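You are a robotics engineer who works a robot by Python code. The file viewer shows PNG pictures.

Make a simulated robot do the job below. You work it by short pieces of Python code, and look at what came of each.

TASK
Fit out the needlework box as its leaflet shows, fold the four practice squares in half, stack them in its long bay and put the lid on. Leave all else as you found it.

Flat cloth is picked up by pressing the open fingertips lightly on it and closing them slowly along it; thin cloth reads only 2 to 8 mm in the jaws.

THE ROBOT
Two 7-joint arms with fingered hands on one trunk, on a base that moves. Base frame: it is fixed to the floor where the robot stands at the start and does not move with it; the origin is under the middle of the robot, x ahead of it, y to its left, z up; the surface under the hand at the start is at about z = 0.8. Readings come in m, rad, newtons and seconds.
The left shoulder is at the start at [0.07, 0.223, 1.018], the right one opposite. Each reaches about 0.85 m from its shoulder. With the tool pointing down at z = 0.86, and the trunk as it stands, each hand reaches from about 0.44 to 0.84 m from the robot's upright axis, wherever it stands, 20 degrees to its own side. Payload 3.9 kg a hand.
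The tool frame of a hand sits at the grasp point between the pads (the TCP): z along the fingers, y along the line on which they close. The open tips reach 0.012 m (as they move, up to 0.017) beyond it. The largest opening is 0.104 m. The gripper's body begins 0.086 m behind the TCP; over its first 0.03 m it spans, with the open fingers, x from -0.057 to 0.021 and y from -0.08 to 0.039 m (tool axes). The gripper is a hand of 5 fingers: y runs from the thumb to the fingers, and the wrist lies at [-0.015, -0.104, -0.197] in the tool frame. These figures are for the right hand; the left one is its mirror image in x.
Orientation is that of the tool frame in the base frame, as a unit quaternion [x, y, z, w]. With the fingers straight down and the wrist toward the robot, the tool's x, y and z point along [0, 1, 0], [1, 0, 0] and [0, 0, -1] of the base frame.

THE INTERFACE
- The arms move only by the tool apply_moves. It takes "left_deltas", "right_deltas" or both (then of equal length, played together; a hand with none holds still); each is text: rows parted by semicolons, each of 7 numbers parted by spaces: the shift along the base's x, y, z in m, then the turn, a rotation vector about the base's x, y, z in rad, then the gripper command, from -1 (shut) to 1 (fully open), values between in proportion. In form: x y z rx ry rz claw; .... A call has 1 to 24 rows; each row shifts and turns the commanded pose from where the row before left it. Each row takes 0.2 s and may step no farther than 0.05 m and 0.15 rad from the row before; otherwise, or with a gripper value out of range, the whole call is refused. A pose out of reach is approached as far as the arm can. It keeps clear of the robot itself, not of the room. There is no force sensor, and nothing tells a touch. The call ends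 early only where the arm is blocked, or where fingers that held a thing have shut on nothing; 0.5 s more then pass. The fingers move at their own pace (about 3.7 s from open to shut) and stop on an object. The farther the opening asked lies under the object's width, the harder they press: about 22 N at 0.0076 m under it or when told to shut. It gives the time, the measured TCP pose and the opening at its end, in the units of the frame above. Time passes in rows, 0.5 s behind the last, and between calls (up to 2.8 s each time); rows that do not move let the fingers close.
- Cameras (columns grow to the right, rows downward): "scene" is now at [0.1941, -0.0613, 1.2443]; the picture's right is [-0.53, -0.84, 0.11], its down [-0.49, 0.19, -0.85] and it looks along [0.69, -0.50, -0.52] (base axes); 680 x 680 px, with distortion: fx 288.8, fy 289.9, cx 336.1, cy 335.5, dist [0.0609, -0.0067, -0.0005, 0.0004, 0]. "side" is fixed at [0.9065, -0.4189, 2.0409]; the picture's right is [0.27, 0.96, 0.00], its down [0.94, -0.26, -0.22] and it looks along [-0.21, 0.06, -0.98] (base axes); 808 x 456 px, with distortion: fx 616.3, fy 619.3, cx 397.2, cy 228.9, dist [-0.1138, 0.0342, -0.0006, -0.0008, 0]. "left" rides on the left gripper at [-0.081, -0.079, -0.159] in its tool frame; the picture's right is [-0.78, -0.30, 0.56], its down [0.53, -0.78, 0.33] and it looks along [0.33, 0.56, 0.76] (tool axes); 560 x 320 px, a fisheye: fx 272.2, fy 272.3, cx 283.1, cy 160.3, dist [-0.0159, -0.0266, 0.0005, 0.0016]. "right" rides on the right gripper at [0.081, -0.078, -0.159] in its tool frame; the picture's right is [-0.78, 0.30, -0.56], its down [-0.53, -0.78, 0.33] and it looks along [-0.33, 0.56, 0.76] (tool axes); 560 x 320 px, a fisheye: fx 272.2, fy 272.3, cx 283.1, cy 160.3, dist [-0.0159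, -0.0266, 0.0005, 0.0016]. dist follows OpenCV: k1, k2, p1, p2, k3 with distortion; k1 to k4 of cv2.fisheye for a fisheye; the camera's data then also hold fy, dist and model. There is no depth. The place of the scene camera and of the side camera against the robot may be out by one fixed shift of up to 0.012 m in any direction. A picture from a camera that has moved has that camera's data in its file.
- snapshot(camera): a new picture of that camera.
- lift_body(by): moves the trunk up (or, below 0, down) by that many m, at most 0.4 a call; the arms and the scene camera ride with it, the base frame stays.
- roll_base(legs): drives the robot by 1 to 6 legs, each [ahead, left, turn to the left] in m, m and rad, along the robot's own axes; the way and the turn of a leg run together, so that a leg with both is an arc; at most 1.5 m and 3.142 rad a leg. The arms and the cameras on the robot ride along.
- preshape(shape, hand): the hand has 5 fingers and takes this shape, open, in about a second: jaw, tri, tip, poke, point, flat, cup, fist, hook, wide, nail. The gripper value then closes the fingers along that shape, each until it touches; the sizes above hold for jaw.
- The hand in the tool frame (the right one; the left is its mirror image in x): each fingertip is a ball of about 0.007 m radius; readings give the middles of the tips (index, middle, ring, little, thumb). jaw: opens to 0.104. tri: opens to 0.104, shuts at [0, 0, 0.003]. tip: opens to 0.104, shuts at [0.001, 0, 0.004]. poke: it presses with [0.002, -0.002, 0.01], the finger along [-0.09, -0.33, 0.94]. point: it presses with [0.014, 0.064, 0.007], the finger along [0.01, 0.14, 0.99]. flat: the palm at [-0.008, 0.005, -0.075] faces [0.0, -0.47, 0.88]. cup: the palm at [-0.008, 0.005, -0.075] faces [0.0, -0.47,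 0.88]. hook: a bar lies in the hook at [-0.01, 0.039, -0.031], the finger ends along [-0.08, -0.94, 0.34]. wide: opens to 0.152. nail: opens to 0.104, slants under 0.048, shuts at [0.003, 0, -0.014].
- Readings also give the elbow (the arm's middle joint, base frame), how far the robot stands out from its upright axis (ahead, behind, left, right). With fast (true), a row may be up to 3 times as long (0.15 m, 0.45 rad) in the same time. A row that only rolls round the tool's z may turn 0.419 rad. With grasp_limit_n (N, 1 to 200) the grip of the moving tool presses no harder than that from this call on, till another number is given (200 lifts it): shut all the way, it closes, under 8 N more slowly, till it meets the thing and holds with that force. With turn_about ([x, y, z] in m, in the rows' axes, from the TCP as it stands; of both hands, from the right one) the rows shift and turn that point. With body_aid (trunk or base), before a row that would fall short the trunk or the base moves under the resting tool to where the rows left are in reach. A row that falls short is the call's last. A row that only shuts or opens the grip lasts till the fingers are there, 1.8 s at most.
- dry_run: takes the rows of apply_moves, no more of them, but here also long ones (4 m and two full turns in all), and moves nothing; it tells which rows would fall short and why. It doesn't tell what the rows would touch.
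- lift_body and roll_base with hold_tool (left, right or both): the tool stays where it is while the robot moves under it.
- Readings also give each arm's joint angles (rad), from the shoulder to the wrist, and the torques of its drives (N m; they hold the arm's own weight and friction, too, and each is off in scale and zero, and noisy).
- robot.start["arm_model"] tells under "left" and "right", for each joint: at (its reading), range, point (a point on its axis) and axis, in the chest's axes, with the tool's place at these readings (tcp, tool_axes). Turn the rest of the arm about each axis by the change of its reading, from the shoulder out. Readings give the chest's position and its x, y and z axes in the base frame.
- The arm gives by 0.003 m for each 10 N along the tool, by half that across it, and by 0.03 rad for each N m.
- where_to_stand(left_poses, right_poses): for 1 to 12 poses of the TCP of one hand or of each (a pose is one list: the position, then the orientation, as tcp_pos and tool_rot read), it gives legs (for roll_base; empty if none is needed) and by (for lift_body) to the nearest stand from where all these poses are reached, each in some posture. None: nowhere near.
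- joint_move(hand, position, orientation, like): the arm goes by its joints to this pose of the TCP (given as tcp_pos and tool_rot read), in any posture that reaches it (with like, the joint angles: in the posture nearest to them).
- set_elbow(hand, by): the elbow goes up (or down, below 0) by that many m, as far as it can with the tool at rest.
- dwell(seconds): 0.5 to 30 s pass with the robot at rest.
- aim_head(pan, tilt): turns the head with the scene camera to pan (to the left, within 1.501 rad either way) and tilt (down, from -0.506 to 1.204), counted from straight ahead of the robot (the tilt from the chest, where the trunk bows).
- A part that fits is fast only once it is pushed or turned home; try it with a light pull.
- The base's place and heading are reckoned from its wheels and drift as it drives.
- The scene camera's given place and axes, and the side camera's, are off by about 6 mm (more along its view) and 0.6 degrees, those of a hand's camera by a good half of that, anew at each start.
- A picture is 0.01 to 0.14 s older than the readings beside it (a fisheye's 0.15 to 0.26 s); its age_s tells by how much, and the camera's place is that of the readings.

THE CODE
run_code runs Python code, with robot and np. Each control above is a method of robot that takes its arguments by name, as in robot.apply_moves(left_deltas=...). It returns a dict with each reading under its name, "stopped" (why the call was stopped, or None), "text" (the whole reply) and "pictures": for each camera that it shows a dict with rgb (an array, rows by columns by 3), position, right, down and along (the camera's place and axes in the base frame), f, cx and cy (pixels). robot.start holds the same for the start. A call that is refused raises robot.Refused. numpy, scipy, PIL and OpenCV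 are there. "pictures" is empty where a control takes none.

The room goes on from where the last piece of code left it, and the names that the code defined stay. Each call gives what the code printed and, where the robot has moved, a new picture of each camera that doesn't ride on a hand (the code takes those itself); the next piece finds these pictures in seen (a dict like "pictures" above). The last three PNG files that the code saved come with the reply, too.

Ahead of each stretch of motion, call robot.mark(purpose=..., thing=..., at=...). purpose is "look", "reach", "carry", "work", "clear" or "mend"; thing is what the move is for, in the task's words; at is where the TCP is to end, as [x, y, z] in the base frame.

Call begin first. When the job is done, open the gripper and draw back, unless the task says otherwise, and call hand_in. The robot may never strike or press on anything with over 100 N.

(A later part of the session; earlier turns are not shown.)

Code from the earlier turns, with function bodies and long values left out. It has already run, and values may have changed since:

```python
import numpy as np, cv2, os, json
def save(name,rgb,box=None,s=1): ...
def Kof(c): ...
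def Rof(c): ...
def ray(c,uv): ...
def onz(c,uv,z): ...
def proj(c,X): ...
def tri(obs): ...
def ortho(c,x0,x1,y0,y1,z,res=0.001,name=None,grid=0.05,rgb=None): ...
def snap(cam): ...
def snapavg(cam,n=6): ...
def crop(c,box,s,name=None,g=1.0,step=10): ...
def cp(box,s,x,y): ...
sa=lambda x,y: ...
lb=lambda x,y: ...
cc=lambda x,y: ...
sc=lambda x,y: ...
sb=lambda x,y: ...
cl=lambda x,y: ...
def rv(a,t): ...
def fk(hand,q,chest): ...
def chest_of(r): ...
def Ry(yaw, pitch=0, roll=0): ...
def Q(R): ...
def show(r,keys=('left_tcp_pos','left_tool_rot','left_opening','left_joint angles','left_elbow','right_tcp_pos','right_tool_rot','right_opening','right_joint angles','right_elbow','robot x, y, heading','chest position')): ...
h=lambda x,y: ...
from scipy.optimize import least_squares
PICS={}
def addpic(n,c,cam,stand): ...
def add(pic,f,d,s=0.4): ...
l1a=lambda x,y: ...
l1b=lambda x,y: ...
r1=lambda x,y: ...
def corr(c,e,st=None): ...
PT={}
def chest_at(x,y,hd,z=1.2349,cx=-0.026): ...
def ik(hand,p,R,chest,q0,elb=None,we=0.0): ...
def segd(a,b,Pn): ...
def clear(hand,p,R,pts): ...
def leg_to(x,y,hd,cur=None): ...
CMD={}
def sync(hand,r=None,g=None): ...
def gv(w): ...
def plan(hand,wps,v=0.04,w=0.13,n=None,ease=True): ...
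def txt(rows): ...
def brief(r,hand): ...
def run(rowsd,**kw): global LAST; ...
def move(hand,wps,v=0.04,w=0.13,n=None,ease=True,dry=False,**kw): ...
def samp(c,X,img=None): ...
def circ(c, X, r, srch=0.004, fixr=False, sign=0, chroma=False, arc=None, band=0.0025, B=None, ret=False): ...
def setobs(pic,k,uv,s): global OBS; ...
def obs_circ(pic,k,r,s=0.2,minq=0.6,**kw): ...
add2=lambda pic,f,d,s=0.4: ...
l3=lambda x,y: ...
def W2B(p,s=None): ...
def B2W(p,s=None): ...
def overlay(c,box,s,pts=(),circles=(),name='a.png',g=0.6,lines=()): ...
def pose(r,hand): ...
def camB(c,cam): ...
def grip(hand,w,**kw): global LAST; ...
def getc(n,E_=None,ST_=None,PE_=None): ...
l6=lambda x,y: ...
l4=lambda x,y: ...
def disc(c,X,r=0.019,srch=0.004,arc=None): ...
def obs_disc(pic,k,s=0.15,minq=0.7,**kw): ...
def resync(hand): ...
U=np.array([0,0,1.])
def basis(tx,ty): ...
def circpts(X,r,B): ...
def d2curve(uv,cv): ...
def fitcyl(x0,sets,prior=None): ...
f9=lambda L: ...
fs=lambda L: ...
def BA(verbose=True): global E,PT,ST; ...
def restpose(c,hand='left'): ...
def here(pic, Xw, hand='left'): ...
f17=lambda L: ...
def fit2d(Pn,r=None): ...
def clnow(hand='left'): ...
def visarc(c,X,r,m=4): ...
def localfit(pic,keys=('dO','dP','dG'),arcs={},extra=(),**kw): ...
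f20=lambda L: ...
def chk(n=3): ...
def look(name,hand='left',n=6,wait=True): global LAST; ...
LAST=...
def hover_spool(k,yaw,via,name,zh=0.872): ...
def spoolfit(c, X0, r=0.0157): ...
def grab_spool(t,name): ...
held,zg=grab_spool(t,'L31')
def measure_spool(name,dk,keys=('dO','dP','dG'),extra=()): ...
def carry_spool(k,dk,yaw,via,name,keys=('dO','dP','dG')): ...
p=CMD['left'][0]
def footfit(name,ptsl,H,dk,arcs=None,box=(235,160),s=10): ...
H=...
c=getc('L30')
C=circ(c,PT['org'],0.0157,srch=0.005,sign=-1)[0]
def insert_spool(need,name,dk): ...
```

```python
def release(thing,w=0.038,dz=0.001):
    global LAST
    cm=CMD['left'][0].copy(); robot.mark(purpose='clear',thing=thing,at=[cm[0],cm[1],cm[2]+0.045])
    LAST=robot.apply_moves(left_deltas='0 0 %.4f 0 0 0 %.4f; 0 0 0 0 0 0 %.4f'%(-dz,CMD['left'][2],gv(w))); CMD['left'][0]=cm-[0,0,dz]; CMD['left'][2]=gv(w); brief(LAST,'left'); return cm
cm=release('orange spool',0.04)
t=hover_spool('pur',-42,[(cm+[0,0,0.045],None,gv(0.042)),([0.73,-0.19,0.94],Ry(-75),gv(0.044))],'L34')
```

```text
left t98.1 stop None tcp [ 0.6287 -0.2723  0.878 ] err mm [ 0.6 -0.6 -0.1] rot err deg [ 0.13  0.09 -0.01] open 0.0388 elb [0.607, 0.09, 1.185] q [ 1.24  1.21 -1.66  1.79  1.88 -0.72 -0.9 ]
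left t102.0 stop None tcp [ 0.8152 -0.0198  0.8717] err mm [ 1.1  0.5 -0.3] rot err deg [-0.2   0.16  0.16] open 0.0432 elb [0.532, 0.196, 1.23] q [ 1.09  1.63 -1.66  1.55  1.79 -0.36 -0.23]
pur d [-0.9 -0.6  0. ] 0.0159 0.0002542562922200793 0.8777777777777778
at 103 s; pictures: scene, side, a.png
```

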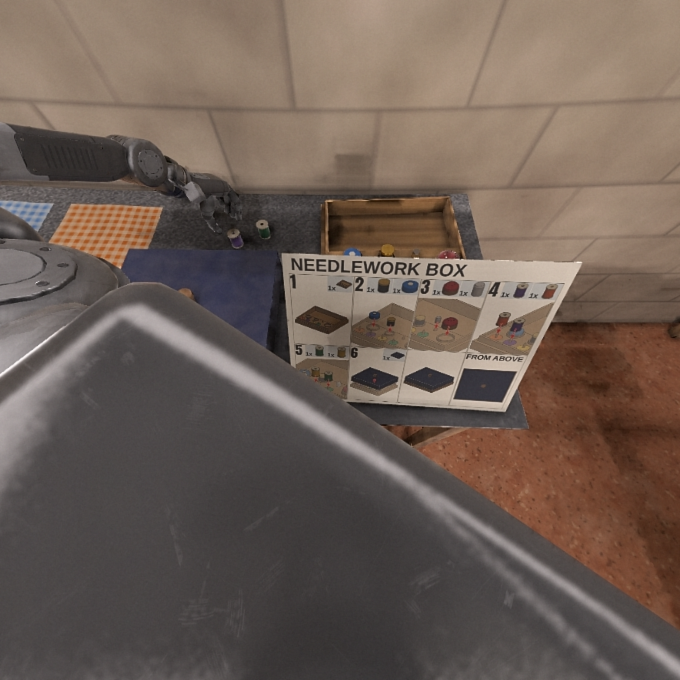

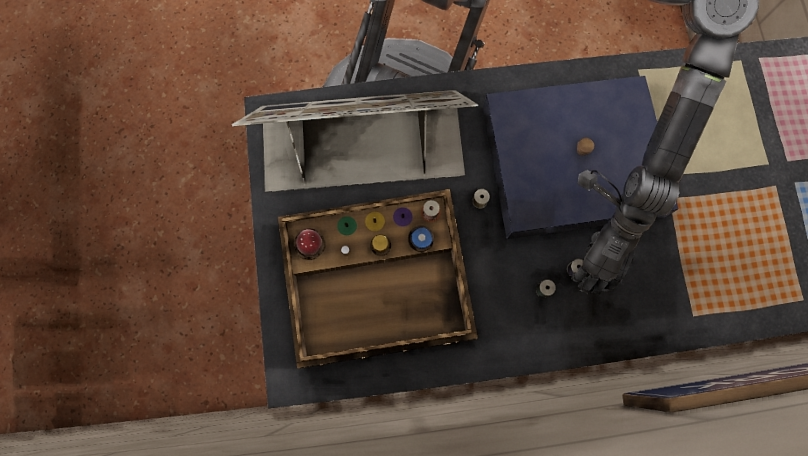

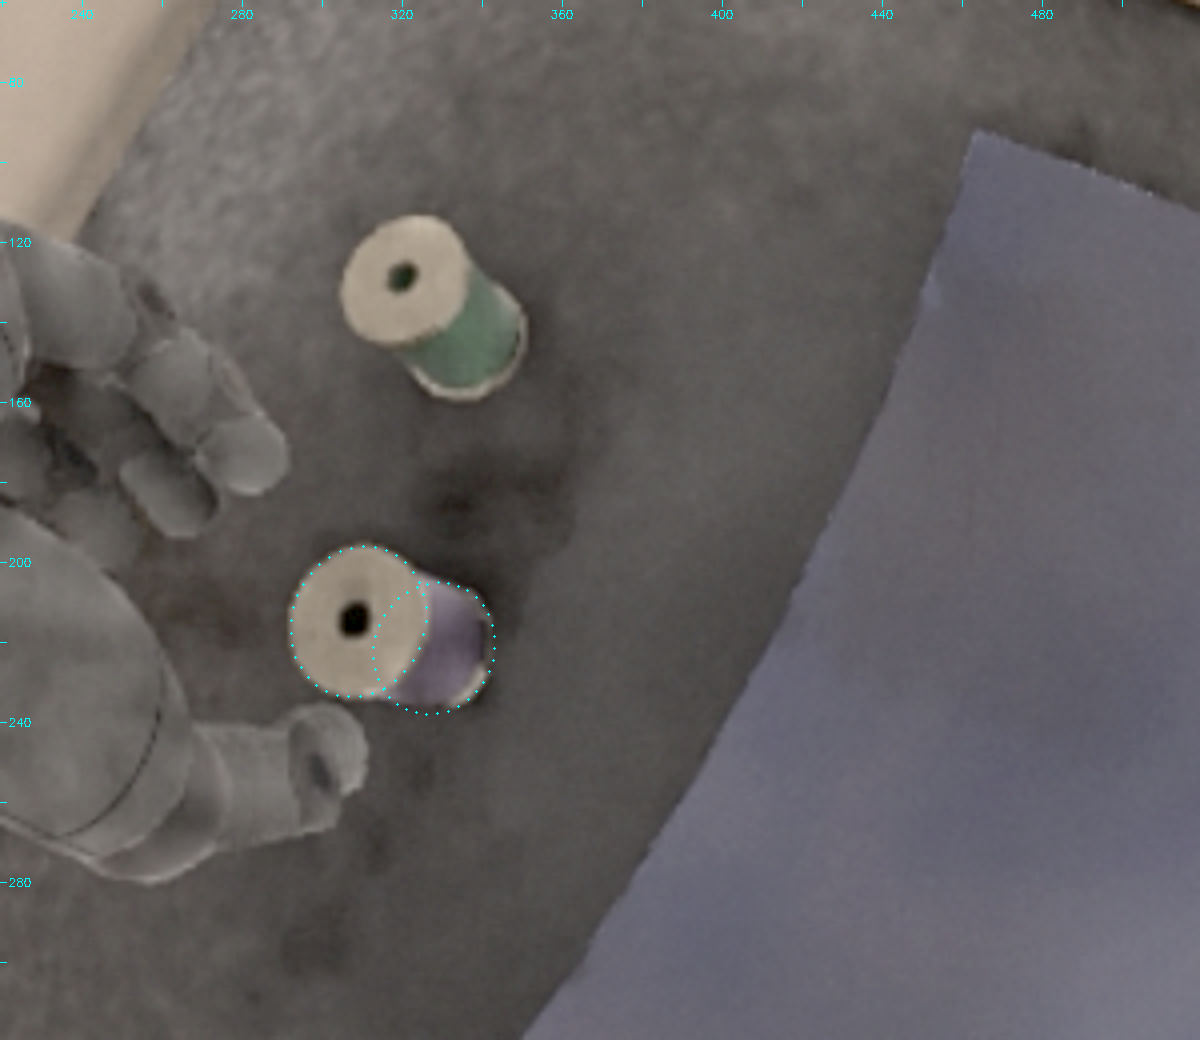

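```python
def grab_spool(t,name):
    p,R=pose(LAST,'left'); err=p-CMD['left'][0]; R=CMD['left'][1]
    g=t-R@np.array([0.0026,0.0005,0]); g[2]=t[2]-0.0095; g[:2]-=err[:2]
    wps=[(g+[0,0,0.022],R),(g,R)]
    rows,_=plan('left',wps,v=0.012); d=robot.dry_run(left_deltas=txt(rows))['text'].split('\n')[0]
    if not d.startswith('every'): print(d); return None,None
    move('left',wps,v=0.012)
    grip('left',0.019,grasp_limit_n=10)
    look(name); c=camB(PICS[name]['c'],'left'); p,R=pose(LAST,'left'); print(LAST['left_opening'],LAST['left_fingertips'])
    C,rr,q_,H,rh,qh=spoolfit(c,t); print(C,rr,q_,H,rh,qh,'in tool',R.T@(H-p))
    overlay(c,(235,160,335,255),8,circles=[(H,0.0157),(H,0.0039),(H-U*0.0375,0.0157)],name='a.png',g=0.55)
    return R.T@(H-p),p[2]
held,zg=grab_spool(t,'L35')
```

```text
left t104.0 stop None tcp [ 0.8124 -0.0223  0.8288] err mm [ 1.2 -0.6 -0.7] rot err deg [-0.2   0.16  0.16] open 0.0432 elb [0.547, 0.182, 1.216] q [ 1.03  1.55 -1.71  1.48  1.88 -0.24 -0.31]
left t105.6 stop None tcp [ 0.8121 -0.0217  0.829 ] err mm [ 0.9 -0.  -0.5] rot err deg [-0.2   0.16  0.16] open 0.0268 elb [0.546, 0.182, 1.217] q [ 1.02  1.56 -1.71  1.48  1.88 -0.24 -0.31]
   tips [[-0.0051, 0.0212, 0.004], [0.0114, 0.0204, 0.0038], [0.0284, 0.0165, -0.0002], [0.0437, 0.0191, -0.012], [0.0002, -0.0175, 0.0024]]
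0.0248 [[-0.0068, 0.0199, 0.0038], [0.0114, 0.0204, 0.0038], [0.028, 0.0157, 0.0003], [0.0433, 0.0174, -0.013], [0.0003, -0.0178, 0.0032]]
[ 0.8157 -0.0198  0.839 ] 0.015564168669899323 0.6888888888888889 [ 0.8157 -0.0195  0.839 ] 0.004038621644500391 1.0 in tool [ 0.0041  0.0012 -0.01  ]
at 106 s; pictures: scene, side, a.png
```

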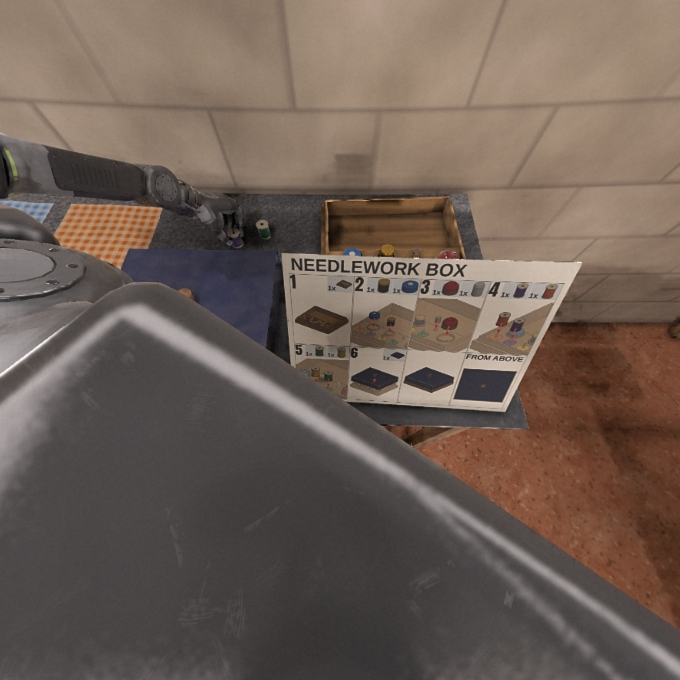

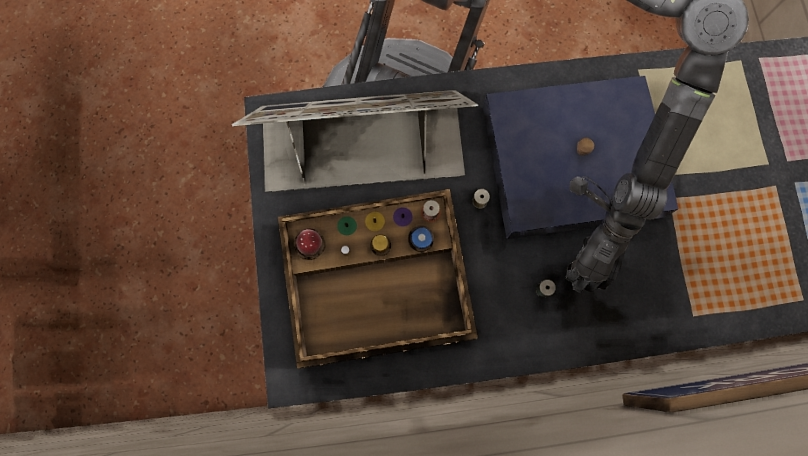

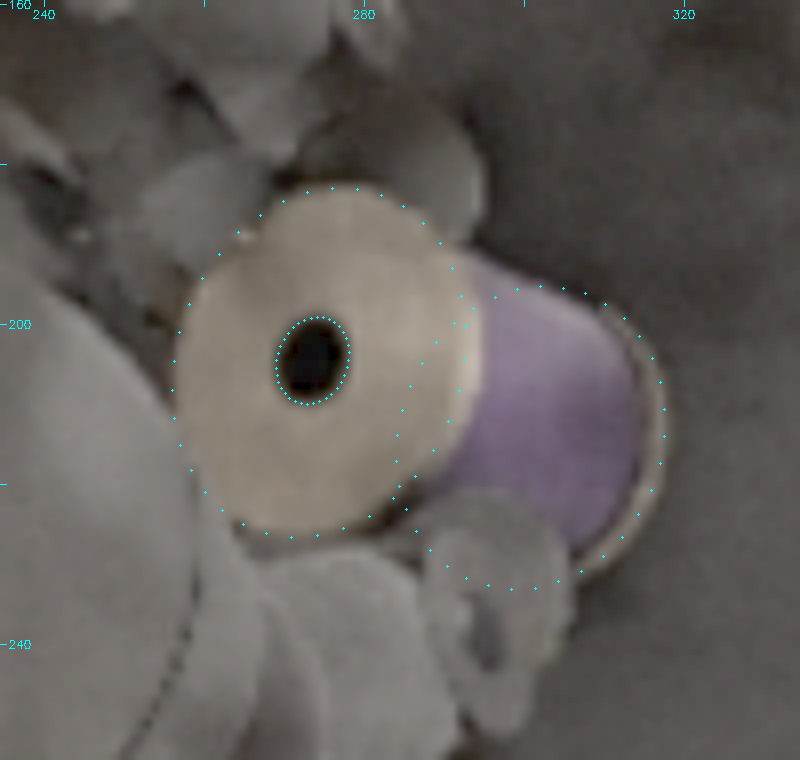

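```python
def measure_spool(name,dk,keys=None,extra=()):
    look(name); c=getc(name); d=PT[dk]
    v=np.array(c['position'])-d; a0=np.degrees(np.arctan2(v[1],v[0])); arc=[(a0-85,a0+80)]
    C,rr,e,q_=disc(c,d,r=0.0192,arc=arc); print('disc',np.round((C-d)*1000,1),round(rr,4),q_)
    p,R=pose(LAST,'left'); Xt=B2W(p+R@held)
    C,rr,q_,H,rh,qh=spoolfit(c,Xt); Fo=H-U*0.0375
    print('open',LAST['left_opening'],'top',H,round(rr,4),qh,'top need mm',np.round((d-H)[:2]*1000,1))
    overlay(c,(235,160,355,265),10,pts=[d+U*0.023],circles=[(H,0.0157),(Fo,0.0157),(d,0.0192)],name='b.png',g=0.55)
    return H,Fo
def carry_spool(k,dk,yaw,via,name):
    R=Ry(yaw); g=W2B(PT[dk])-R@(held-np.array([0.0003,0.001,0])); g[:2]-=[0.0003,0.0]; zf=zg+0.0497
    robot.mark(purpose='carry',thing=dict(org='orange',pur='purple',grn='green',yel='yellow')[k]+' spool',at=[g[0],g[1],zf])
    wps=via+[([g[0],g[1],zf+0.05],R),([g[0],g[1],zf+0.031],R)]
    rows,_=plan('left',wps,v=0.035); d=robot.dry_run(left_deltas=txt(rows[:24]))['text'].split('\n')[0]
    if not d.startswith('every'): print(d); return None,None
    move('left',wps,v=0.035); clnow()
    return measure_spool(name,dk)
p=CMD['left'][0]
H,Fo=carry_spool('pur','dP',-122,[(p+[0,0,0.055],),([0.785,-0.09,0.935],Ry(-58)),([0.675,-0.30,0.945],Ry(-112))],'L36')
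```

```text
left t110.4 stop None tcp [ 0.6216 -0.3266  0.9094] err mm [ 1.4 -0.2 -0.4] rot err deg [-0.2   0.54 -0.16] open 0.0248 elb [0.622, 0.042, 1.171] q [ 1.23  1.05 -1.5   1.7   1.91 -0.92 -0.97]
   clear {'up': 0.155, 'fore': 0.106, 'hand': 0.115, 'cam': 0.056}
disc [ 0.6 -0.6  0. ] 0.019 1.0
open 0.0248 top [ 0.6264 -0.3294  0.9193] 0.0154 1.0 top need mm [0.4 1.4]
at 111 s; pictures: scene, side, b.png
```

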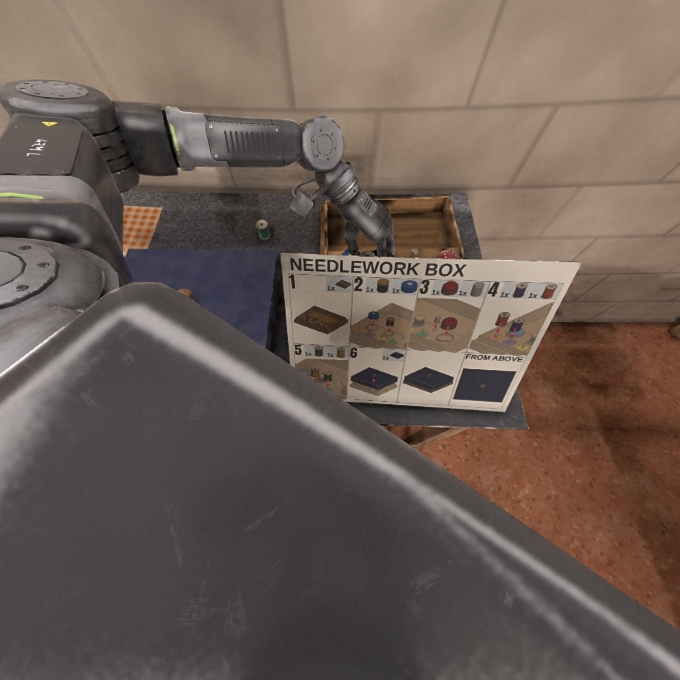

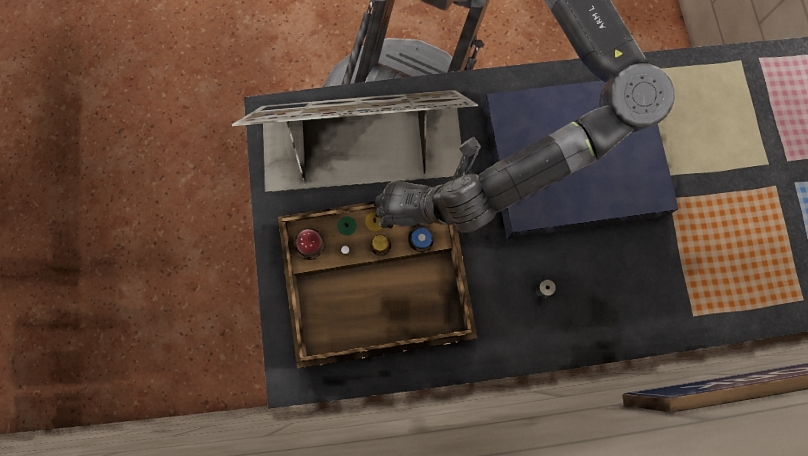

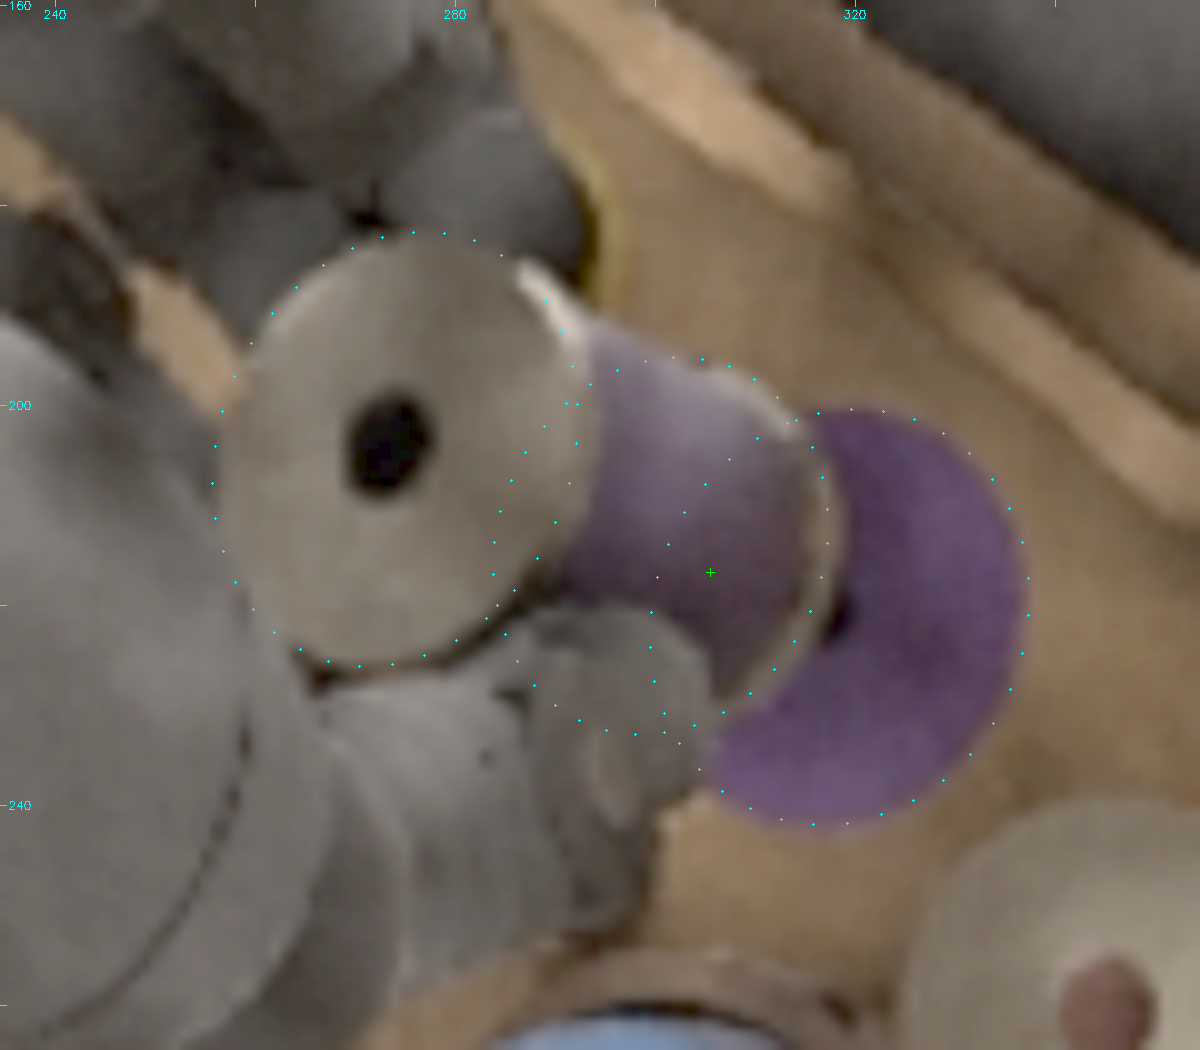

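```python
insert_spool([0.0015,-0.0002],'L37','dP')
```

```text
left t112.7 stop None tcp [ 0.6236 -0.3269  0.892 ] err mm [ 1.9 -0.3 -0.8] rot err deg [-0.14 -0.08 -0.05] open 0.0248 elb [0.621, 0.039, 1.164] q [ 1.19  1.03 -1.5   1.67  1.89 -0.89 -0.99]
left t113.9 stop None tcp [ 0.6227 -0.3267  0.879 ] err mm [ 1.  -0.1 -0.3] rot err deg [-0.22  0.06 -0.16] open 0.0248 elb [0.621, 0.037, 1.158] q [ 1.17  1.02 -1.51  1.66  1.89 -0.87 -1.01]
[13.16, 3.05, 7.8, 1.76, 0.46, 0.52, 0.05]
0.0248 [0.6226, -0.3267, 0.879]
at 114 s; pictures: scene, side, b.png
```

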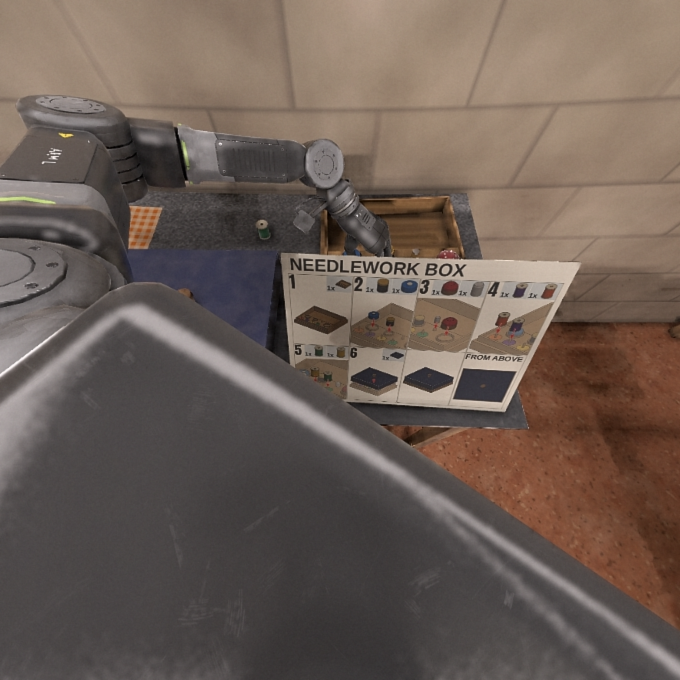

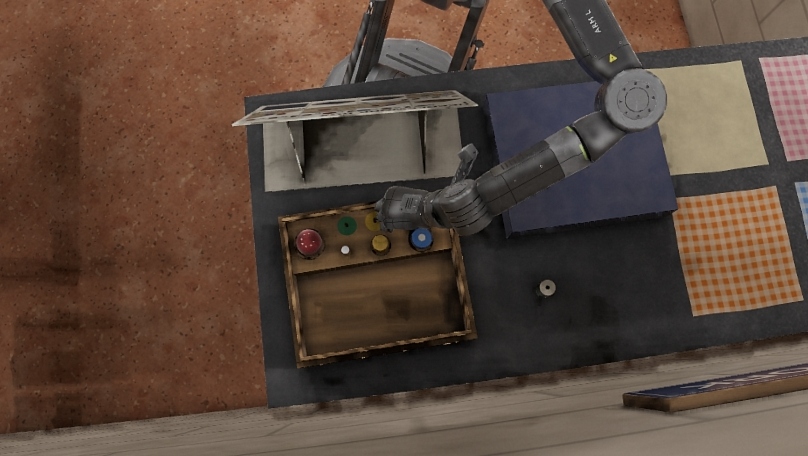

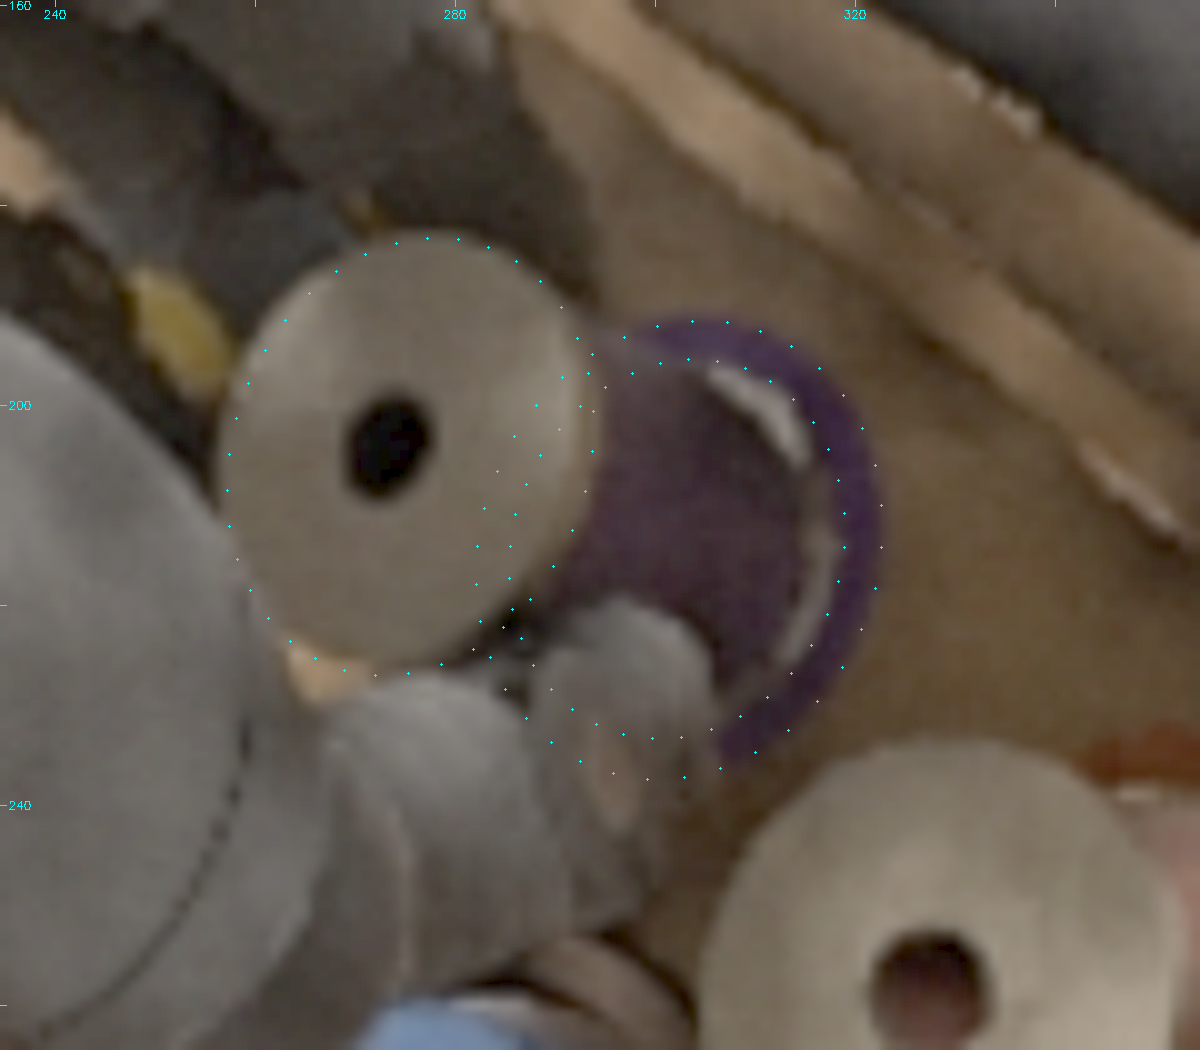

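```python
h25=lambda x,y:(x/2.5-.5,y/2.5-.5)
print('ledge NL top',tri([(getc('L4'),l4(1170,742)),(getc('L24'),h25(1298,128)),(getc('L3'),l3(778,1183)),(getc('S0'),sb(924,69))]))
print('NL bottom',tri([(getc('L4'),l4(1168,858)),(getc('L24'),h25(1290,190))]),onz(getc('L4'),l4(1168,858),0.801))
c=getc('L30'); f30=lambda x,y:cp((220,60),4,x,y)
print('ledge FL top',tri([(c,f30(418,386)),(getc('S0'),sb(1062,805))]))
print(PT['lidFR'],PT['yel'],PT['bNL'],PT['bFL'])
c=getc('L26'); print('lid edge',onz(getc('L24'),[h25(1058,499),h25(1230,468),h25(1395,428)],PT['lidFR'][2]))
crop(getc('L26'),(380,0,560,200),6,'a.png',0.6)
```

```text
ledge NL top (array([ 0.594 , -0.2193,  0.8387]), [0.0009, 0.0006, 0.0005, 0.0008])
NL bottom (array([ 0.5932, -0.2197,  0.8044]), [0.0001, 0.0001]) [ 0.5923 -0.2211  0.801 ]
ledge FL top (array([ 0.8898, -0.2523,  0.8421]), [0.0006, 0.0006])
[ 0.7178 -0.1308  0.8663] [ 0.6262 -0.1612  0.839 ] [ 0.6044 -0.2319  0.8588] [ 0.8798 -0.2626  0.8588]
lid edge [[ 0.7179 -0.1317  0.8663]
 [ 0.6777 -0.1257  0.8663]
 [ 0.6299 -0.1184  0.8663]]
at 114 s; pictures: a.png
```

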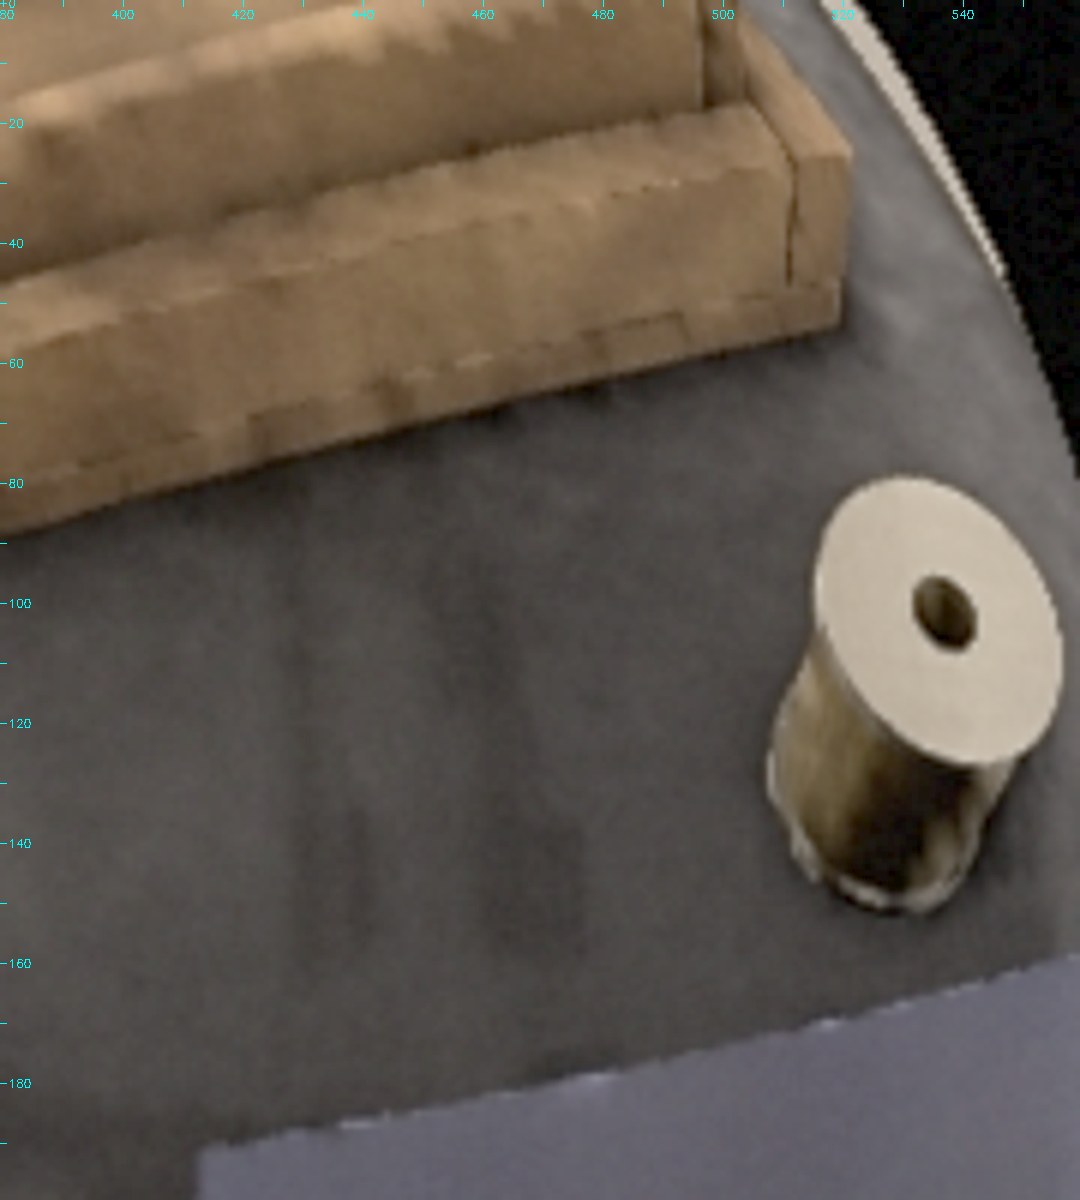

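```python
cm=release('purple spool',0.037)
def hover_spool(k,yaw,via,name,zh=0.872,w=0.044):
    t=W2B(PT[k]); R=Ry(yaw); g=t-R@np.array([0.0026,0,0])-[0.0012,0,0]
    robot.mark(purpose='reach',thing=dict(org='orange',pur='purple',grn='green',yel='yellow')[k]+' spool',at=[g[0],g[1],0.83])
    wps=via+[([g[0],g[1],zh+0.025],R,gv(w)),([g[0],g[1],zh],R,gv(w))]
    rows,_=plan('left',wps); d=robot.dry_run(left_deltas=txt(rows[:24]))['text'].split('\n')[0]
    if not d.startswith('every'): print(d); return False
    move('left',wps); clnow(); look(name); c=getc(name)
    C,rr,e,q_=circ(c,PT[k],0.0157,srch=0.005,sign=-1); print(k,'d',np.round((C-PT[k])*1000,1),round(rr,4),e,q_)
    overlay(c,(180,60,480,320),4,circles=[(C,0.0157),(C-U*0.038,0.0157)],name='a.png',g=0.6)
    return here(name,C)
t=hover_spool('yel',-135,[(cm+[0,0,0.05],None,gv(0.04)),([0.625,-0.23,0.935],Ry(-130),gv(0.04))],'L38',zh=0.885,w=0.04)
```

```text
left t115.6 stop None tcp [ 0.623  -0.3264  0.8777] err mm [ 1.3  0.2 -0.6] rot err deg [-0.14 -0.08 -0.05] open 0.036 elb [0.621, 0.037, 1.157] q [ 1.16  1.02 -1.51  1.65  1.89 -0.87 -1.01]
left t118.3 stop None tcp [ 0.6222 -0.1598  0.8844] err mm [ 1.   0.1 -0.6] rot err deg [ 0.32 -0.13  0.08] open 0.0396 elb [0.574, 0.148, 1.198] q [ 1.08  1.41 -1.5   1.79  2.1  -1.04 -1.53]
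   clear {'up': 0.21, 'fore': 0.143, 'hand': 0.106, 'cam': 0.139}
yel d [ 0.7 -1.   0. ] 0.0157 0.00010044003896851443 0.8888888888888888
at 119 s; pictures: scene, side, a.png
```

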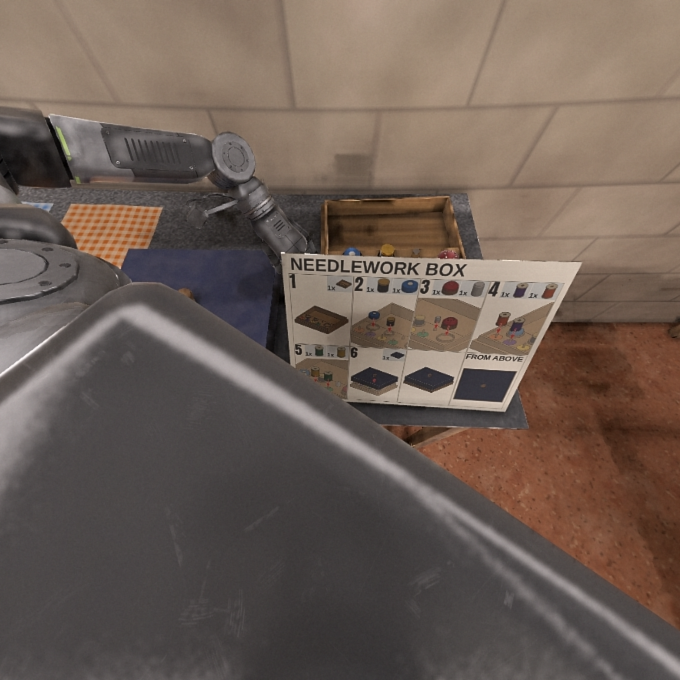

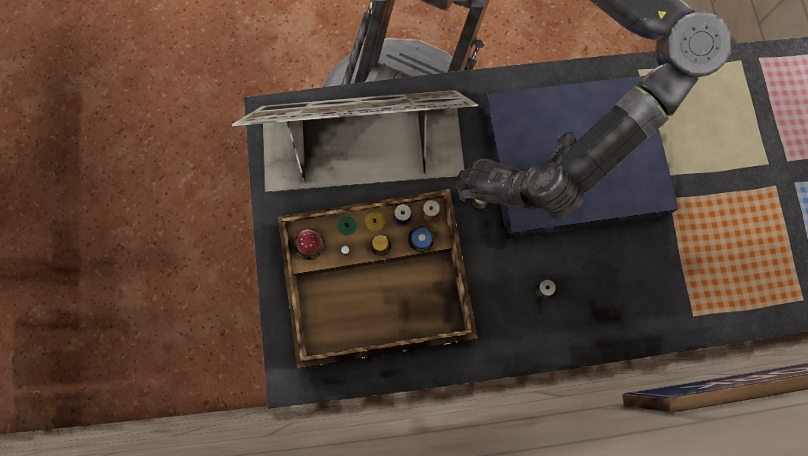

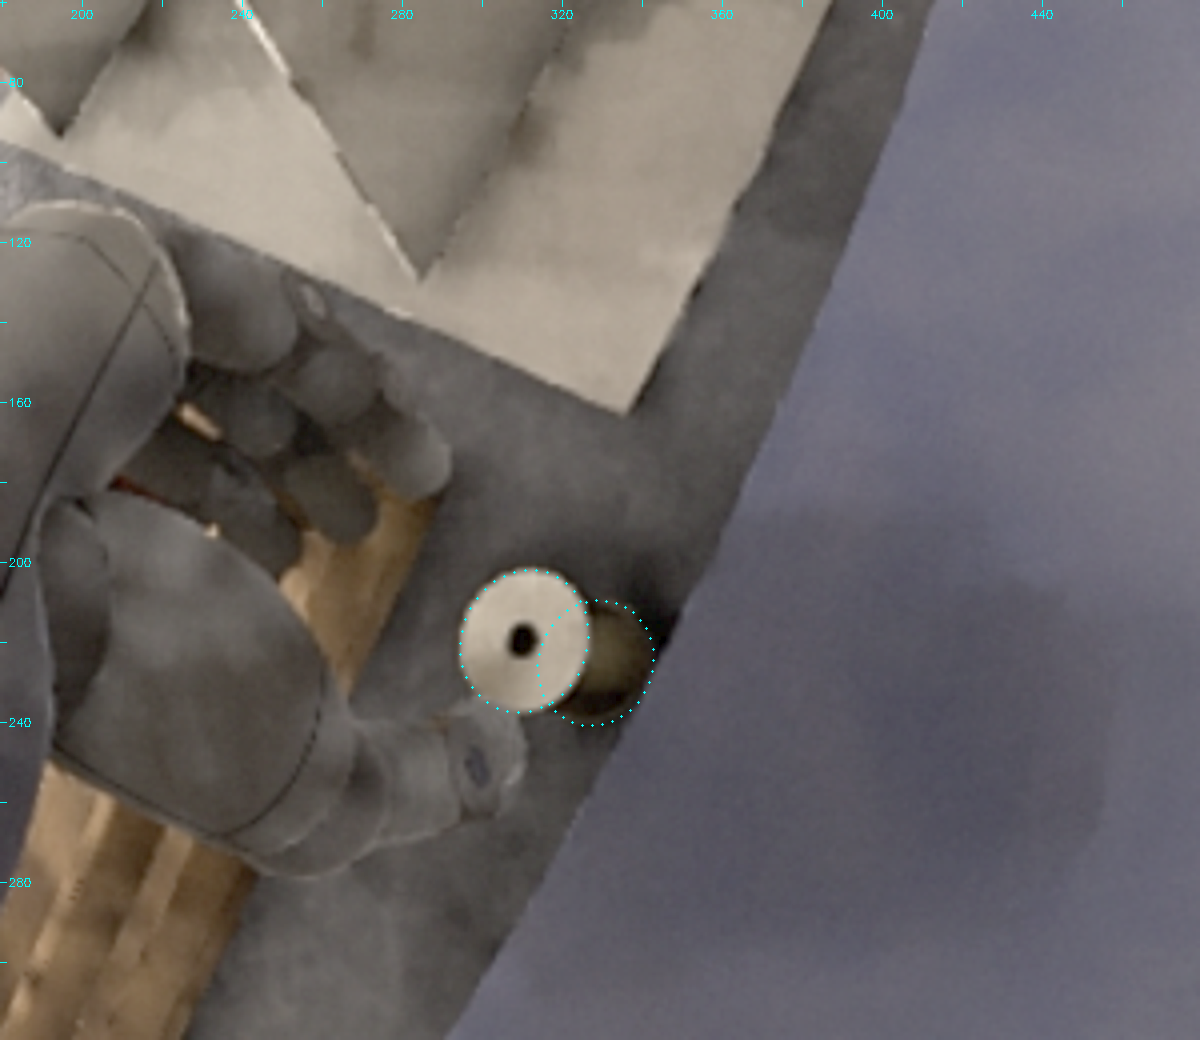

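```python
c=camB(PICS['L38']['c'],'left'); p,R=pose(LAST,'left'); f38=lambda x,y:cp((180,60),4,x,y)
def ontool(uv,x=0.002):
    d=R.T@ray(c,uv)[0]; o=R.T@(c['position']-p); s=(x-o[0])/d[0]; return o+s*d,s
for nm_,a,b in [('tip',(488,706),(490,815)),('IP',(440,718),(450,828)),('prox',(365,722),(385,845)),('MCP',(345,700),(300,876)),('meta',(290,610),(215,832))]:
    m=(np.array(a)+b)/2; X,s=ontool(f38(*m)); rad=np.linalg.norm(np.array(a)-b)/8/272*s
    n_=np.array([0.15,0.989,0]); print(nm_,X,'rad %.4f'%rad,'toward lid %.4f'%((R@X)@n_+rad),'z at grasp %.3f'%(0.8295-X[2]))
print('lid face from tcp',(np.array([0.6299,-0.1184,0])-B2W(p))@n_)
```

```text
tip [ 0.002  -0.0317  0.0072] rad 0.0097 toward lid 0.0341 z at grasp 0.822
IP [ 0.002  -0.0351 -0.0092] rad 0.0091 toward lid 0.0361 z at grasp 0.839
prox [ 0.002  -0.0381 -0.0301] rad 0.0092 toward lid 0.0386 z at grasp 0.860
MCP [ 0.002  -0.0396 -0.043 ] rad 0.0125 toward lid 0.0430 z at grasp 0.873
meta [ 0.002  -0.0308 -0.0541] rad 0.0155 toward lid 0.0389 z at grasp 0.884
lid face from tcp 0.041521420389586804
at 119 s; pictures: none, as the robot has not moved
```

```python
def grab_spool(t,name,R=None,dz=0.0095):
    p,_=pose(LAST,'left'); err=p-CMD['left'][0]; R=CMD['left'][1] if R is None else R
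    g=t-R@np.array([0.0026,0.0005,0]); g[2]=t[2]-dz; g[:2]-=err[:2]
    wps=[(g+[0,0,0.026],R),(g,R)]
    rows,_=plan('left',wps,v=0.012); d=robot.dry_run(left_deltas=txt(rows))['text'].split('\n')[0]
    if not d.startswith('every'): print(d); return None,None
    move('left',wps,v=0.012)
    grip('left',0.019,grasp_limit_n=10)
    look(name); c=camB(PICS[name]['c'],'left'); p,R=pose(LAST,'left'); print(LAST['left_opening'],LAST['left_fingertips'])
    C,rr,q_,H,rh,qh=spoolfit(c,t); print(C,rr,q_,H,rh,qh,'in tool',R.T@(H-p))
    overlay(c,(235,160,335,255),8,circles=[(H,0.0157),(H,0.0039),(H-U*0.0375,0.0157)],name='a.png',g=0.55)
    return R.T@(H-p),p[2]
held,zg=grab_spool(t,'L39',Ry(-142),0.008)
```

```text
left t120.4 stop None tcp [ 0.6236 -0.1607  0.8304] err mm [ 1.  -0.5 -0.6] rot err deg [0.2  0.16 0.2 ] open 0.0396 elb [0.587, 0.122, 1.173] q [ 0.99  1.3  -1.52  1.65  2.1  -1.05 -1.71]
left t121.7 stop None tcp [ 0.6235 -0.1608  0.8306] err mm [ 0.9 -0.6 -0.4] rot err deg [0.2  0.16 0.05] open 0.0248 elb [0.587, 0.122, 1.173] q [ 0.99  1.3  -1.52  1.65  2.1  -1.05 -1.71]
   tips [[-0.0061, 0.0186, 0.0039], [0.0109, 0.0201, 0.0036], [0.0278, 0.0139, -0.0007], [0.0421, 0.0161, -0.0118], [0.0003, -0.0175, 0.0021]]
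0.0224 [[-0.0061, 0.0186, 0.0039], [0.0109, 0.0201, 0.0036], [0.0278, 0.0139, -0.0007], [0.0421, 0.0161, -0.0118], [-0.0008, -0.0189, 0.003]]
[ 0.6252 -0.1639  0.839 ] 0.01554399641522739 0.7555555555555555 [ 0.6254 -0.1638  0.839 ] 0.004137429801245865 0.8555555555555555 in tool [ 0.0035  0.0004 -0.0085]
at 122 s; pictures: scene, side, a.png
```

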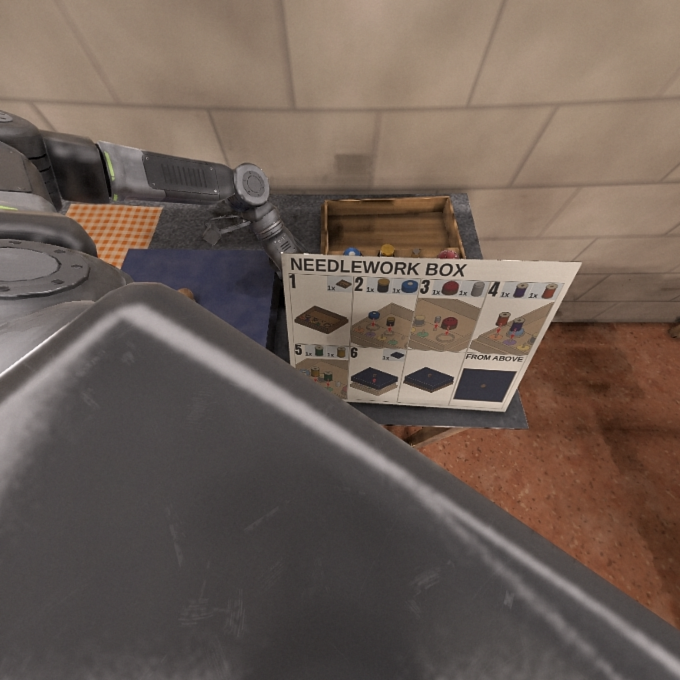

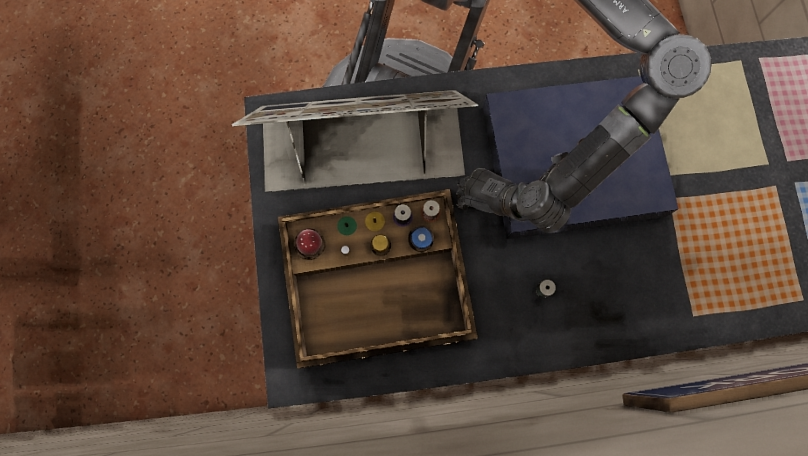

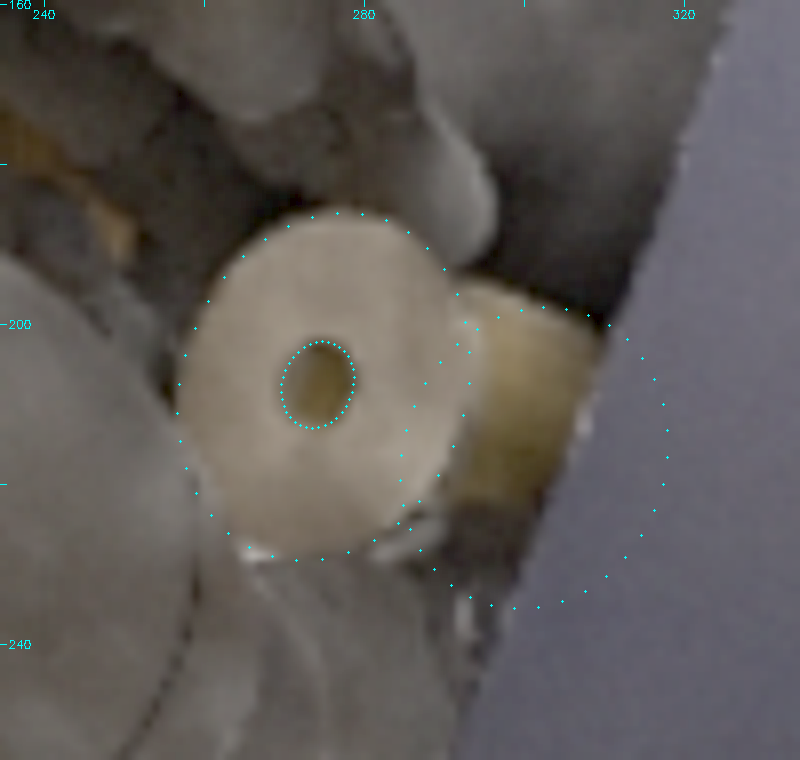

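```python
p=CMD['left'][0]
H,Fo=carry_spool('yel','dY',-122,[(p+[0,0,0.07],),([0.63,-0.215,0.94],Ry(-136)),([0.625,-0.34,0.945],Ry(-125))],'L40')
```

```text
left t125.7 stop None tcp [ 0.6143 -0.383   0.9105] err mm [ 0.7  0.  -0.8] rot err deg [ 0.22 -0.06 -0.16] open 0.0244 elb [0.631, -0.01, 1.164] q [ 1.26  0.89 -1.51  1.6   1.85 -0.92 -0.88]
   clear {'up': 0.125, 'fore': 0.099, 'hand': 0.116, 'cam': 0.058}
disc [1.1 0.7 0. ] 0.0199 0.6909090909090909
open 0.0244 top [ 0.6216 -0.3853  0.9189] 0.0155 0.6 top need mm [-1.1  1.6]
at 126 s; pictures: scene, side, b.png
```

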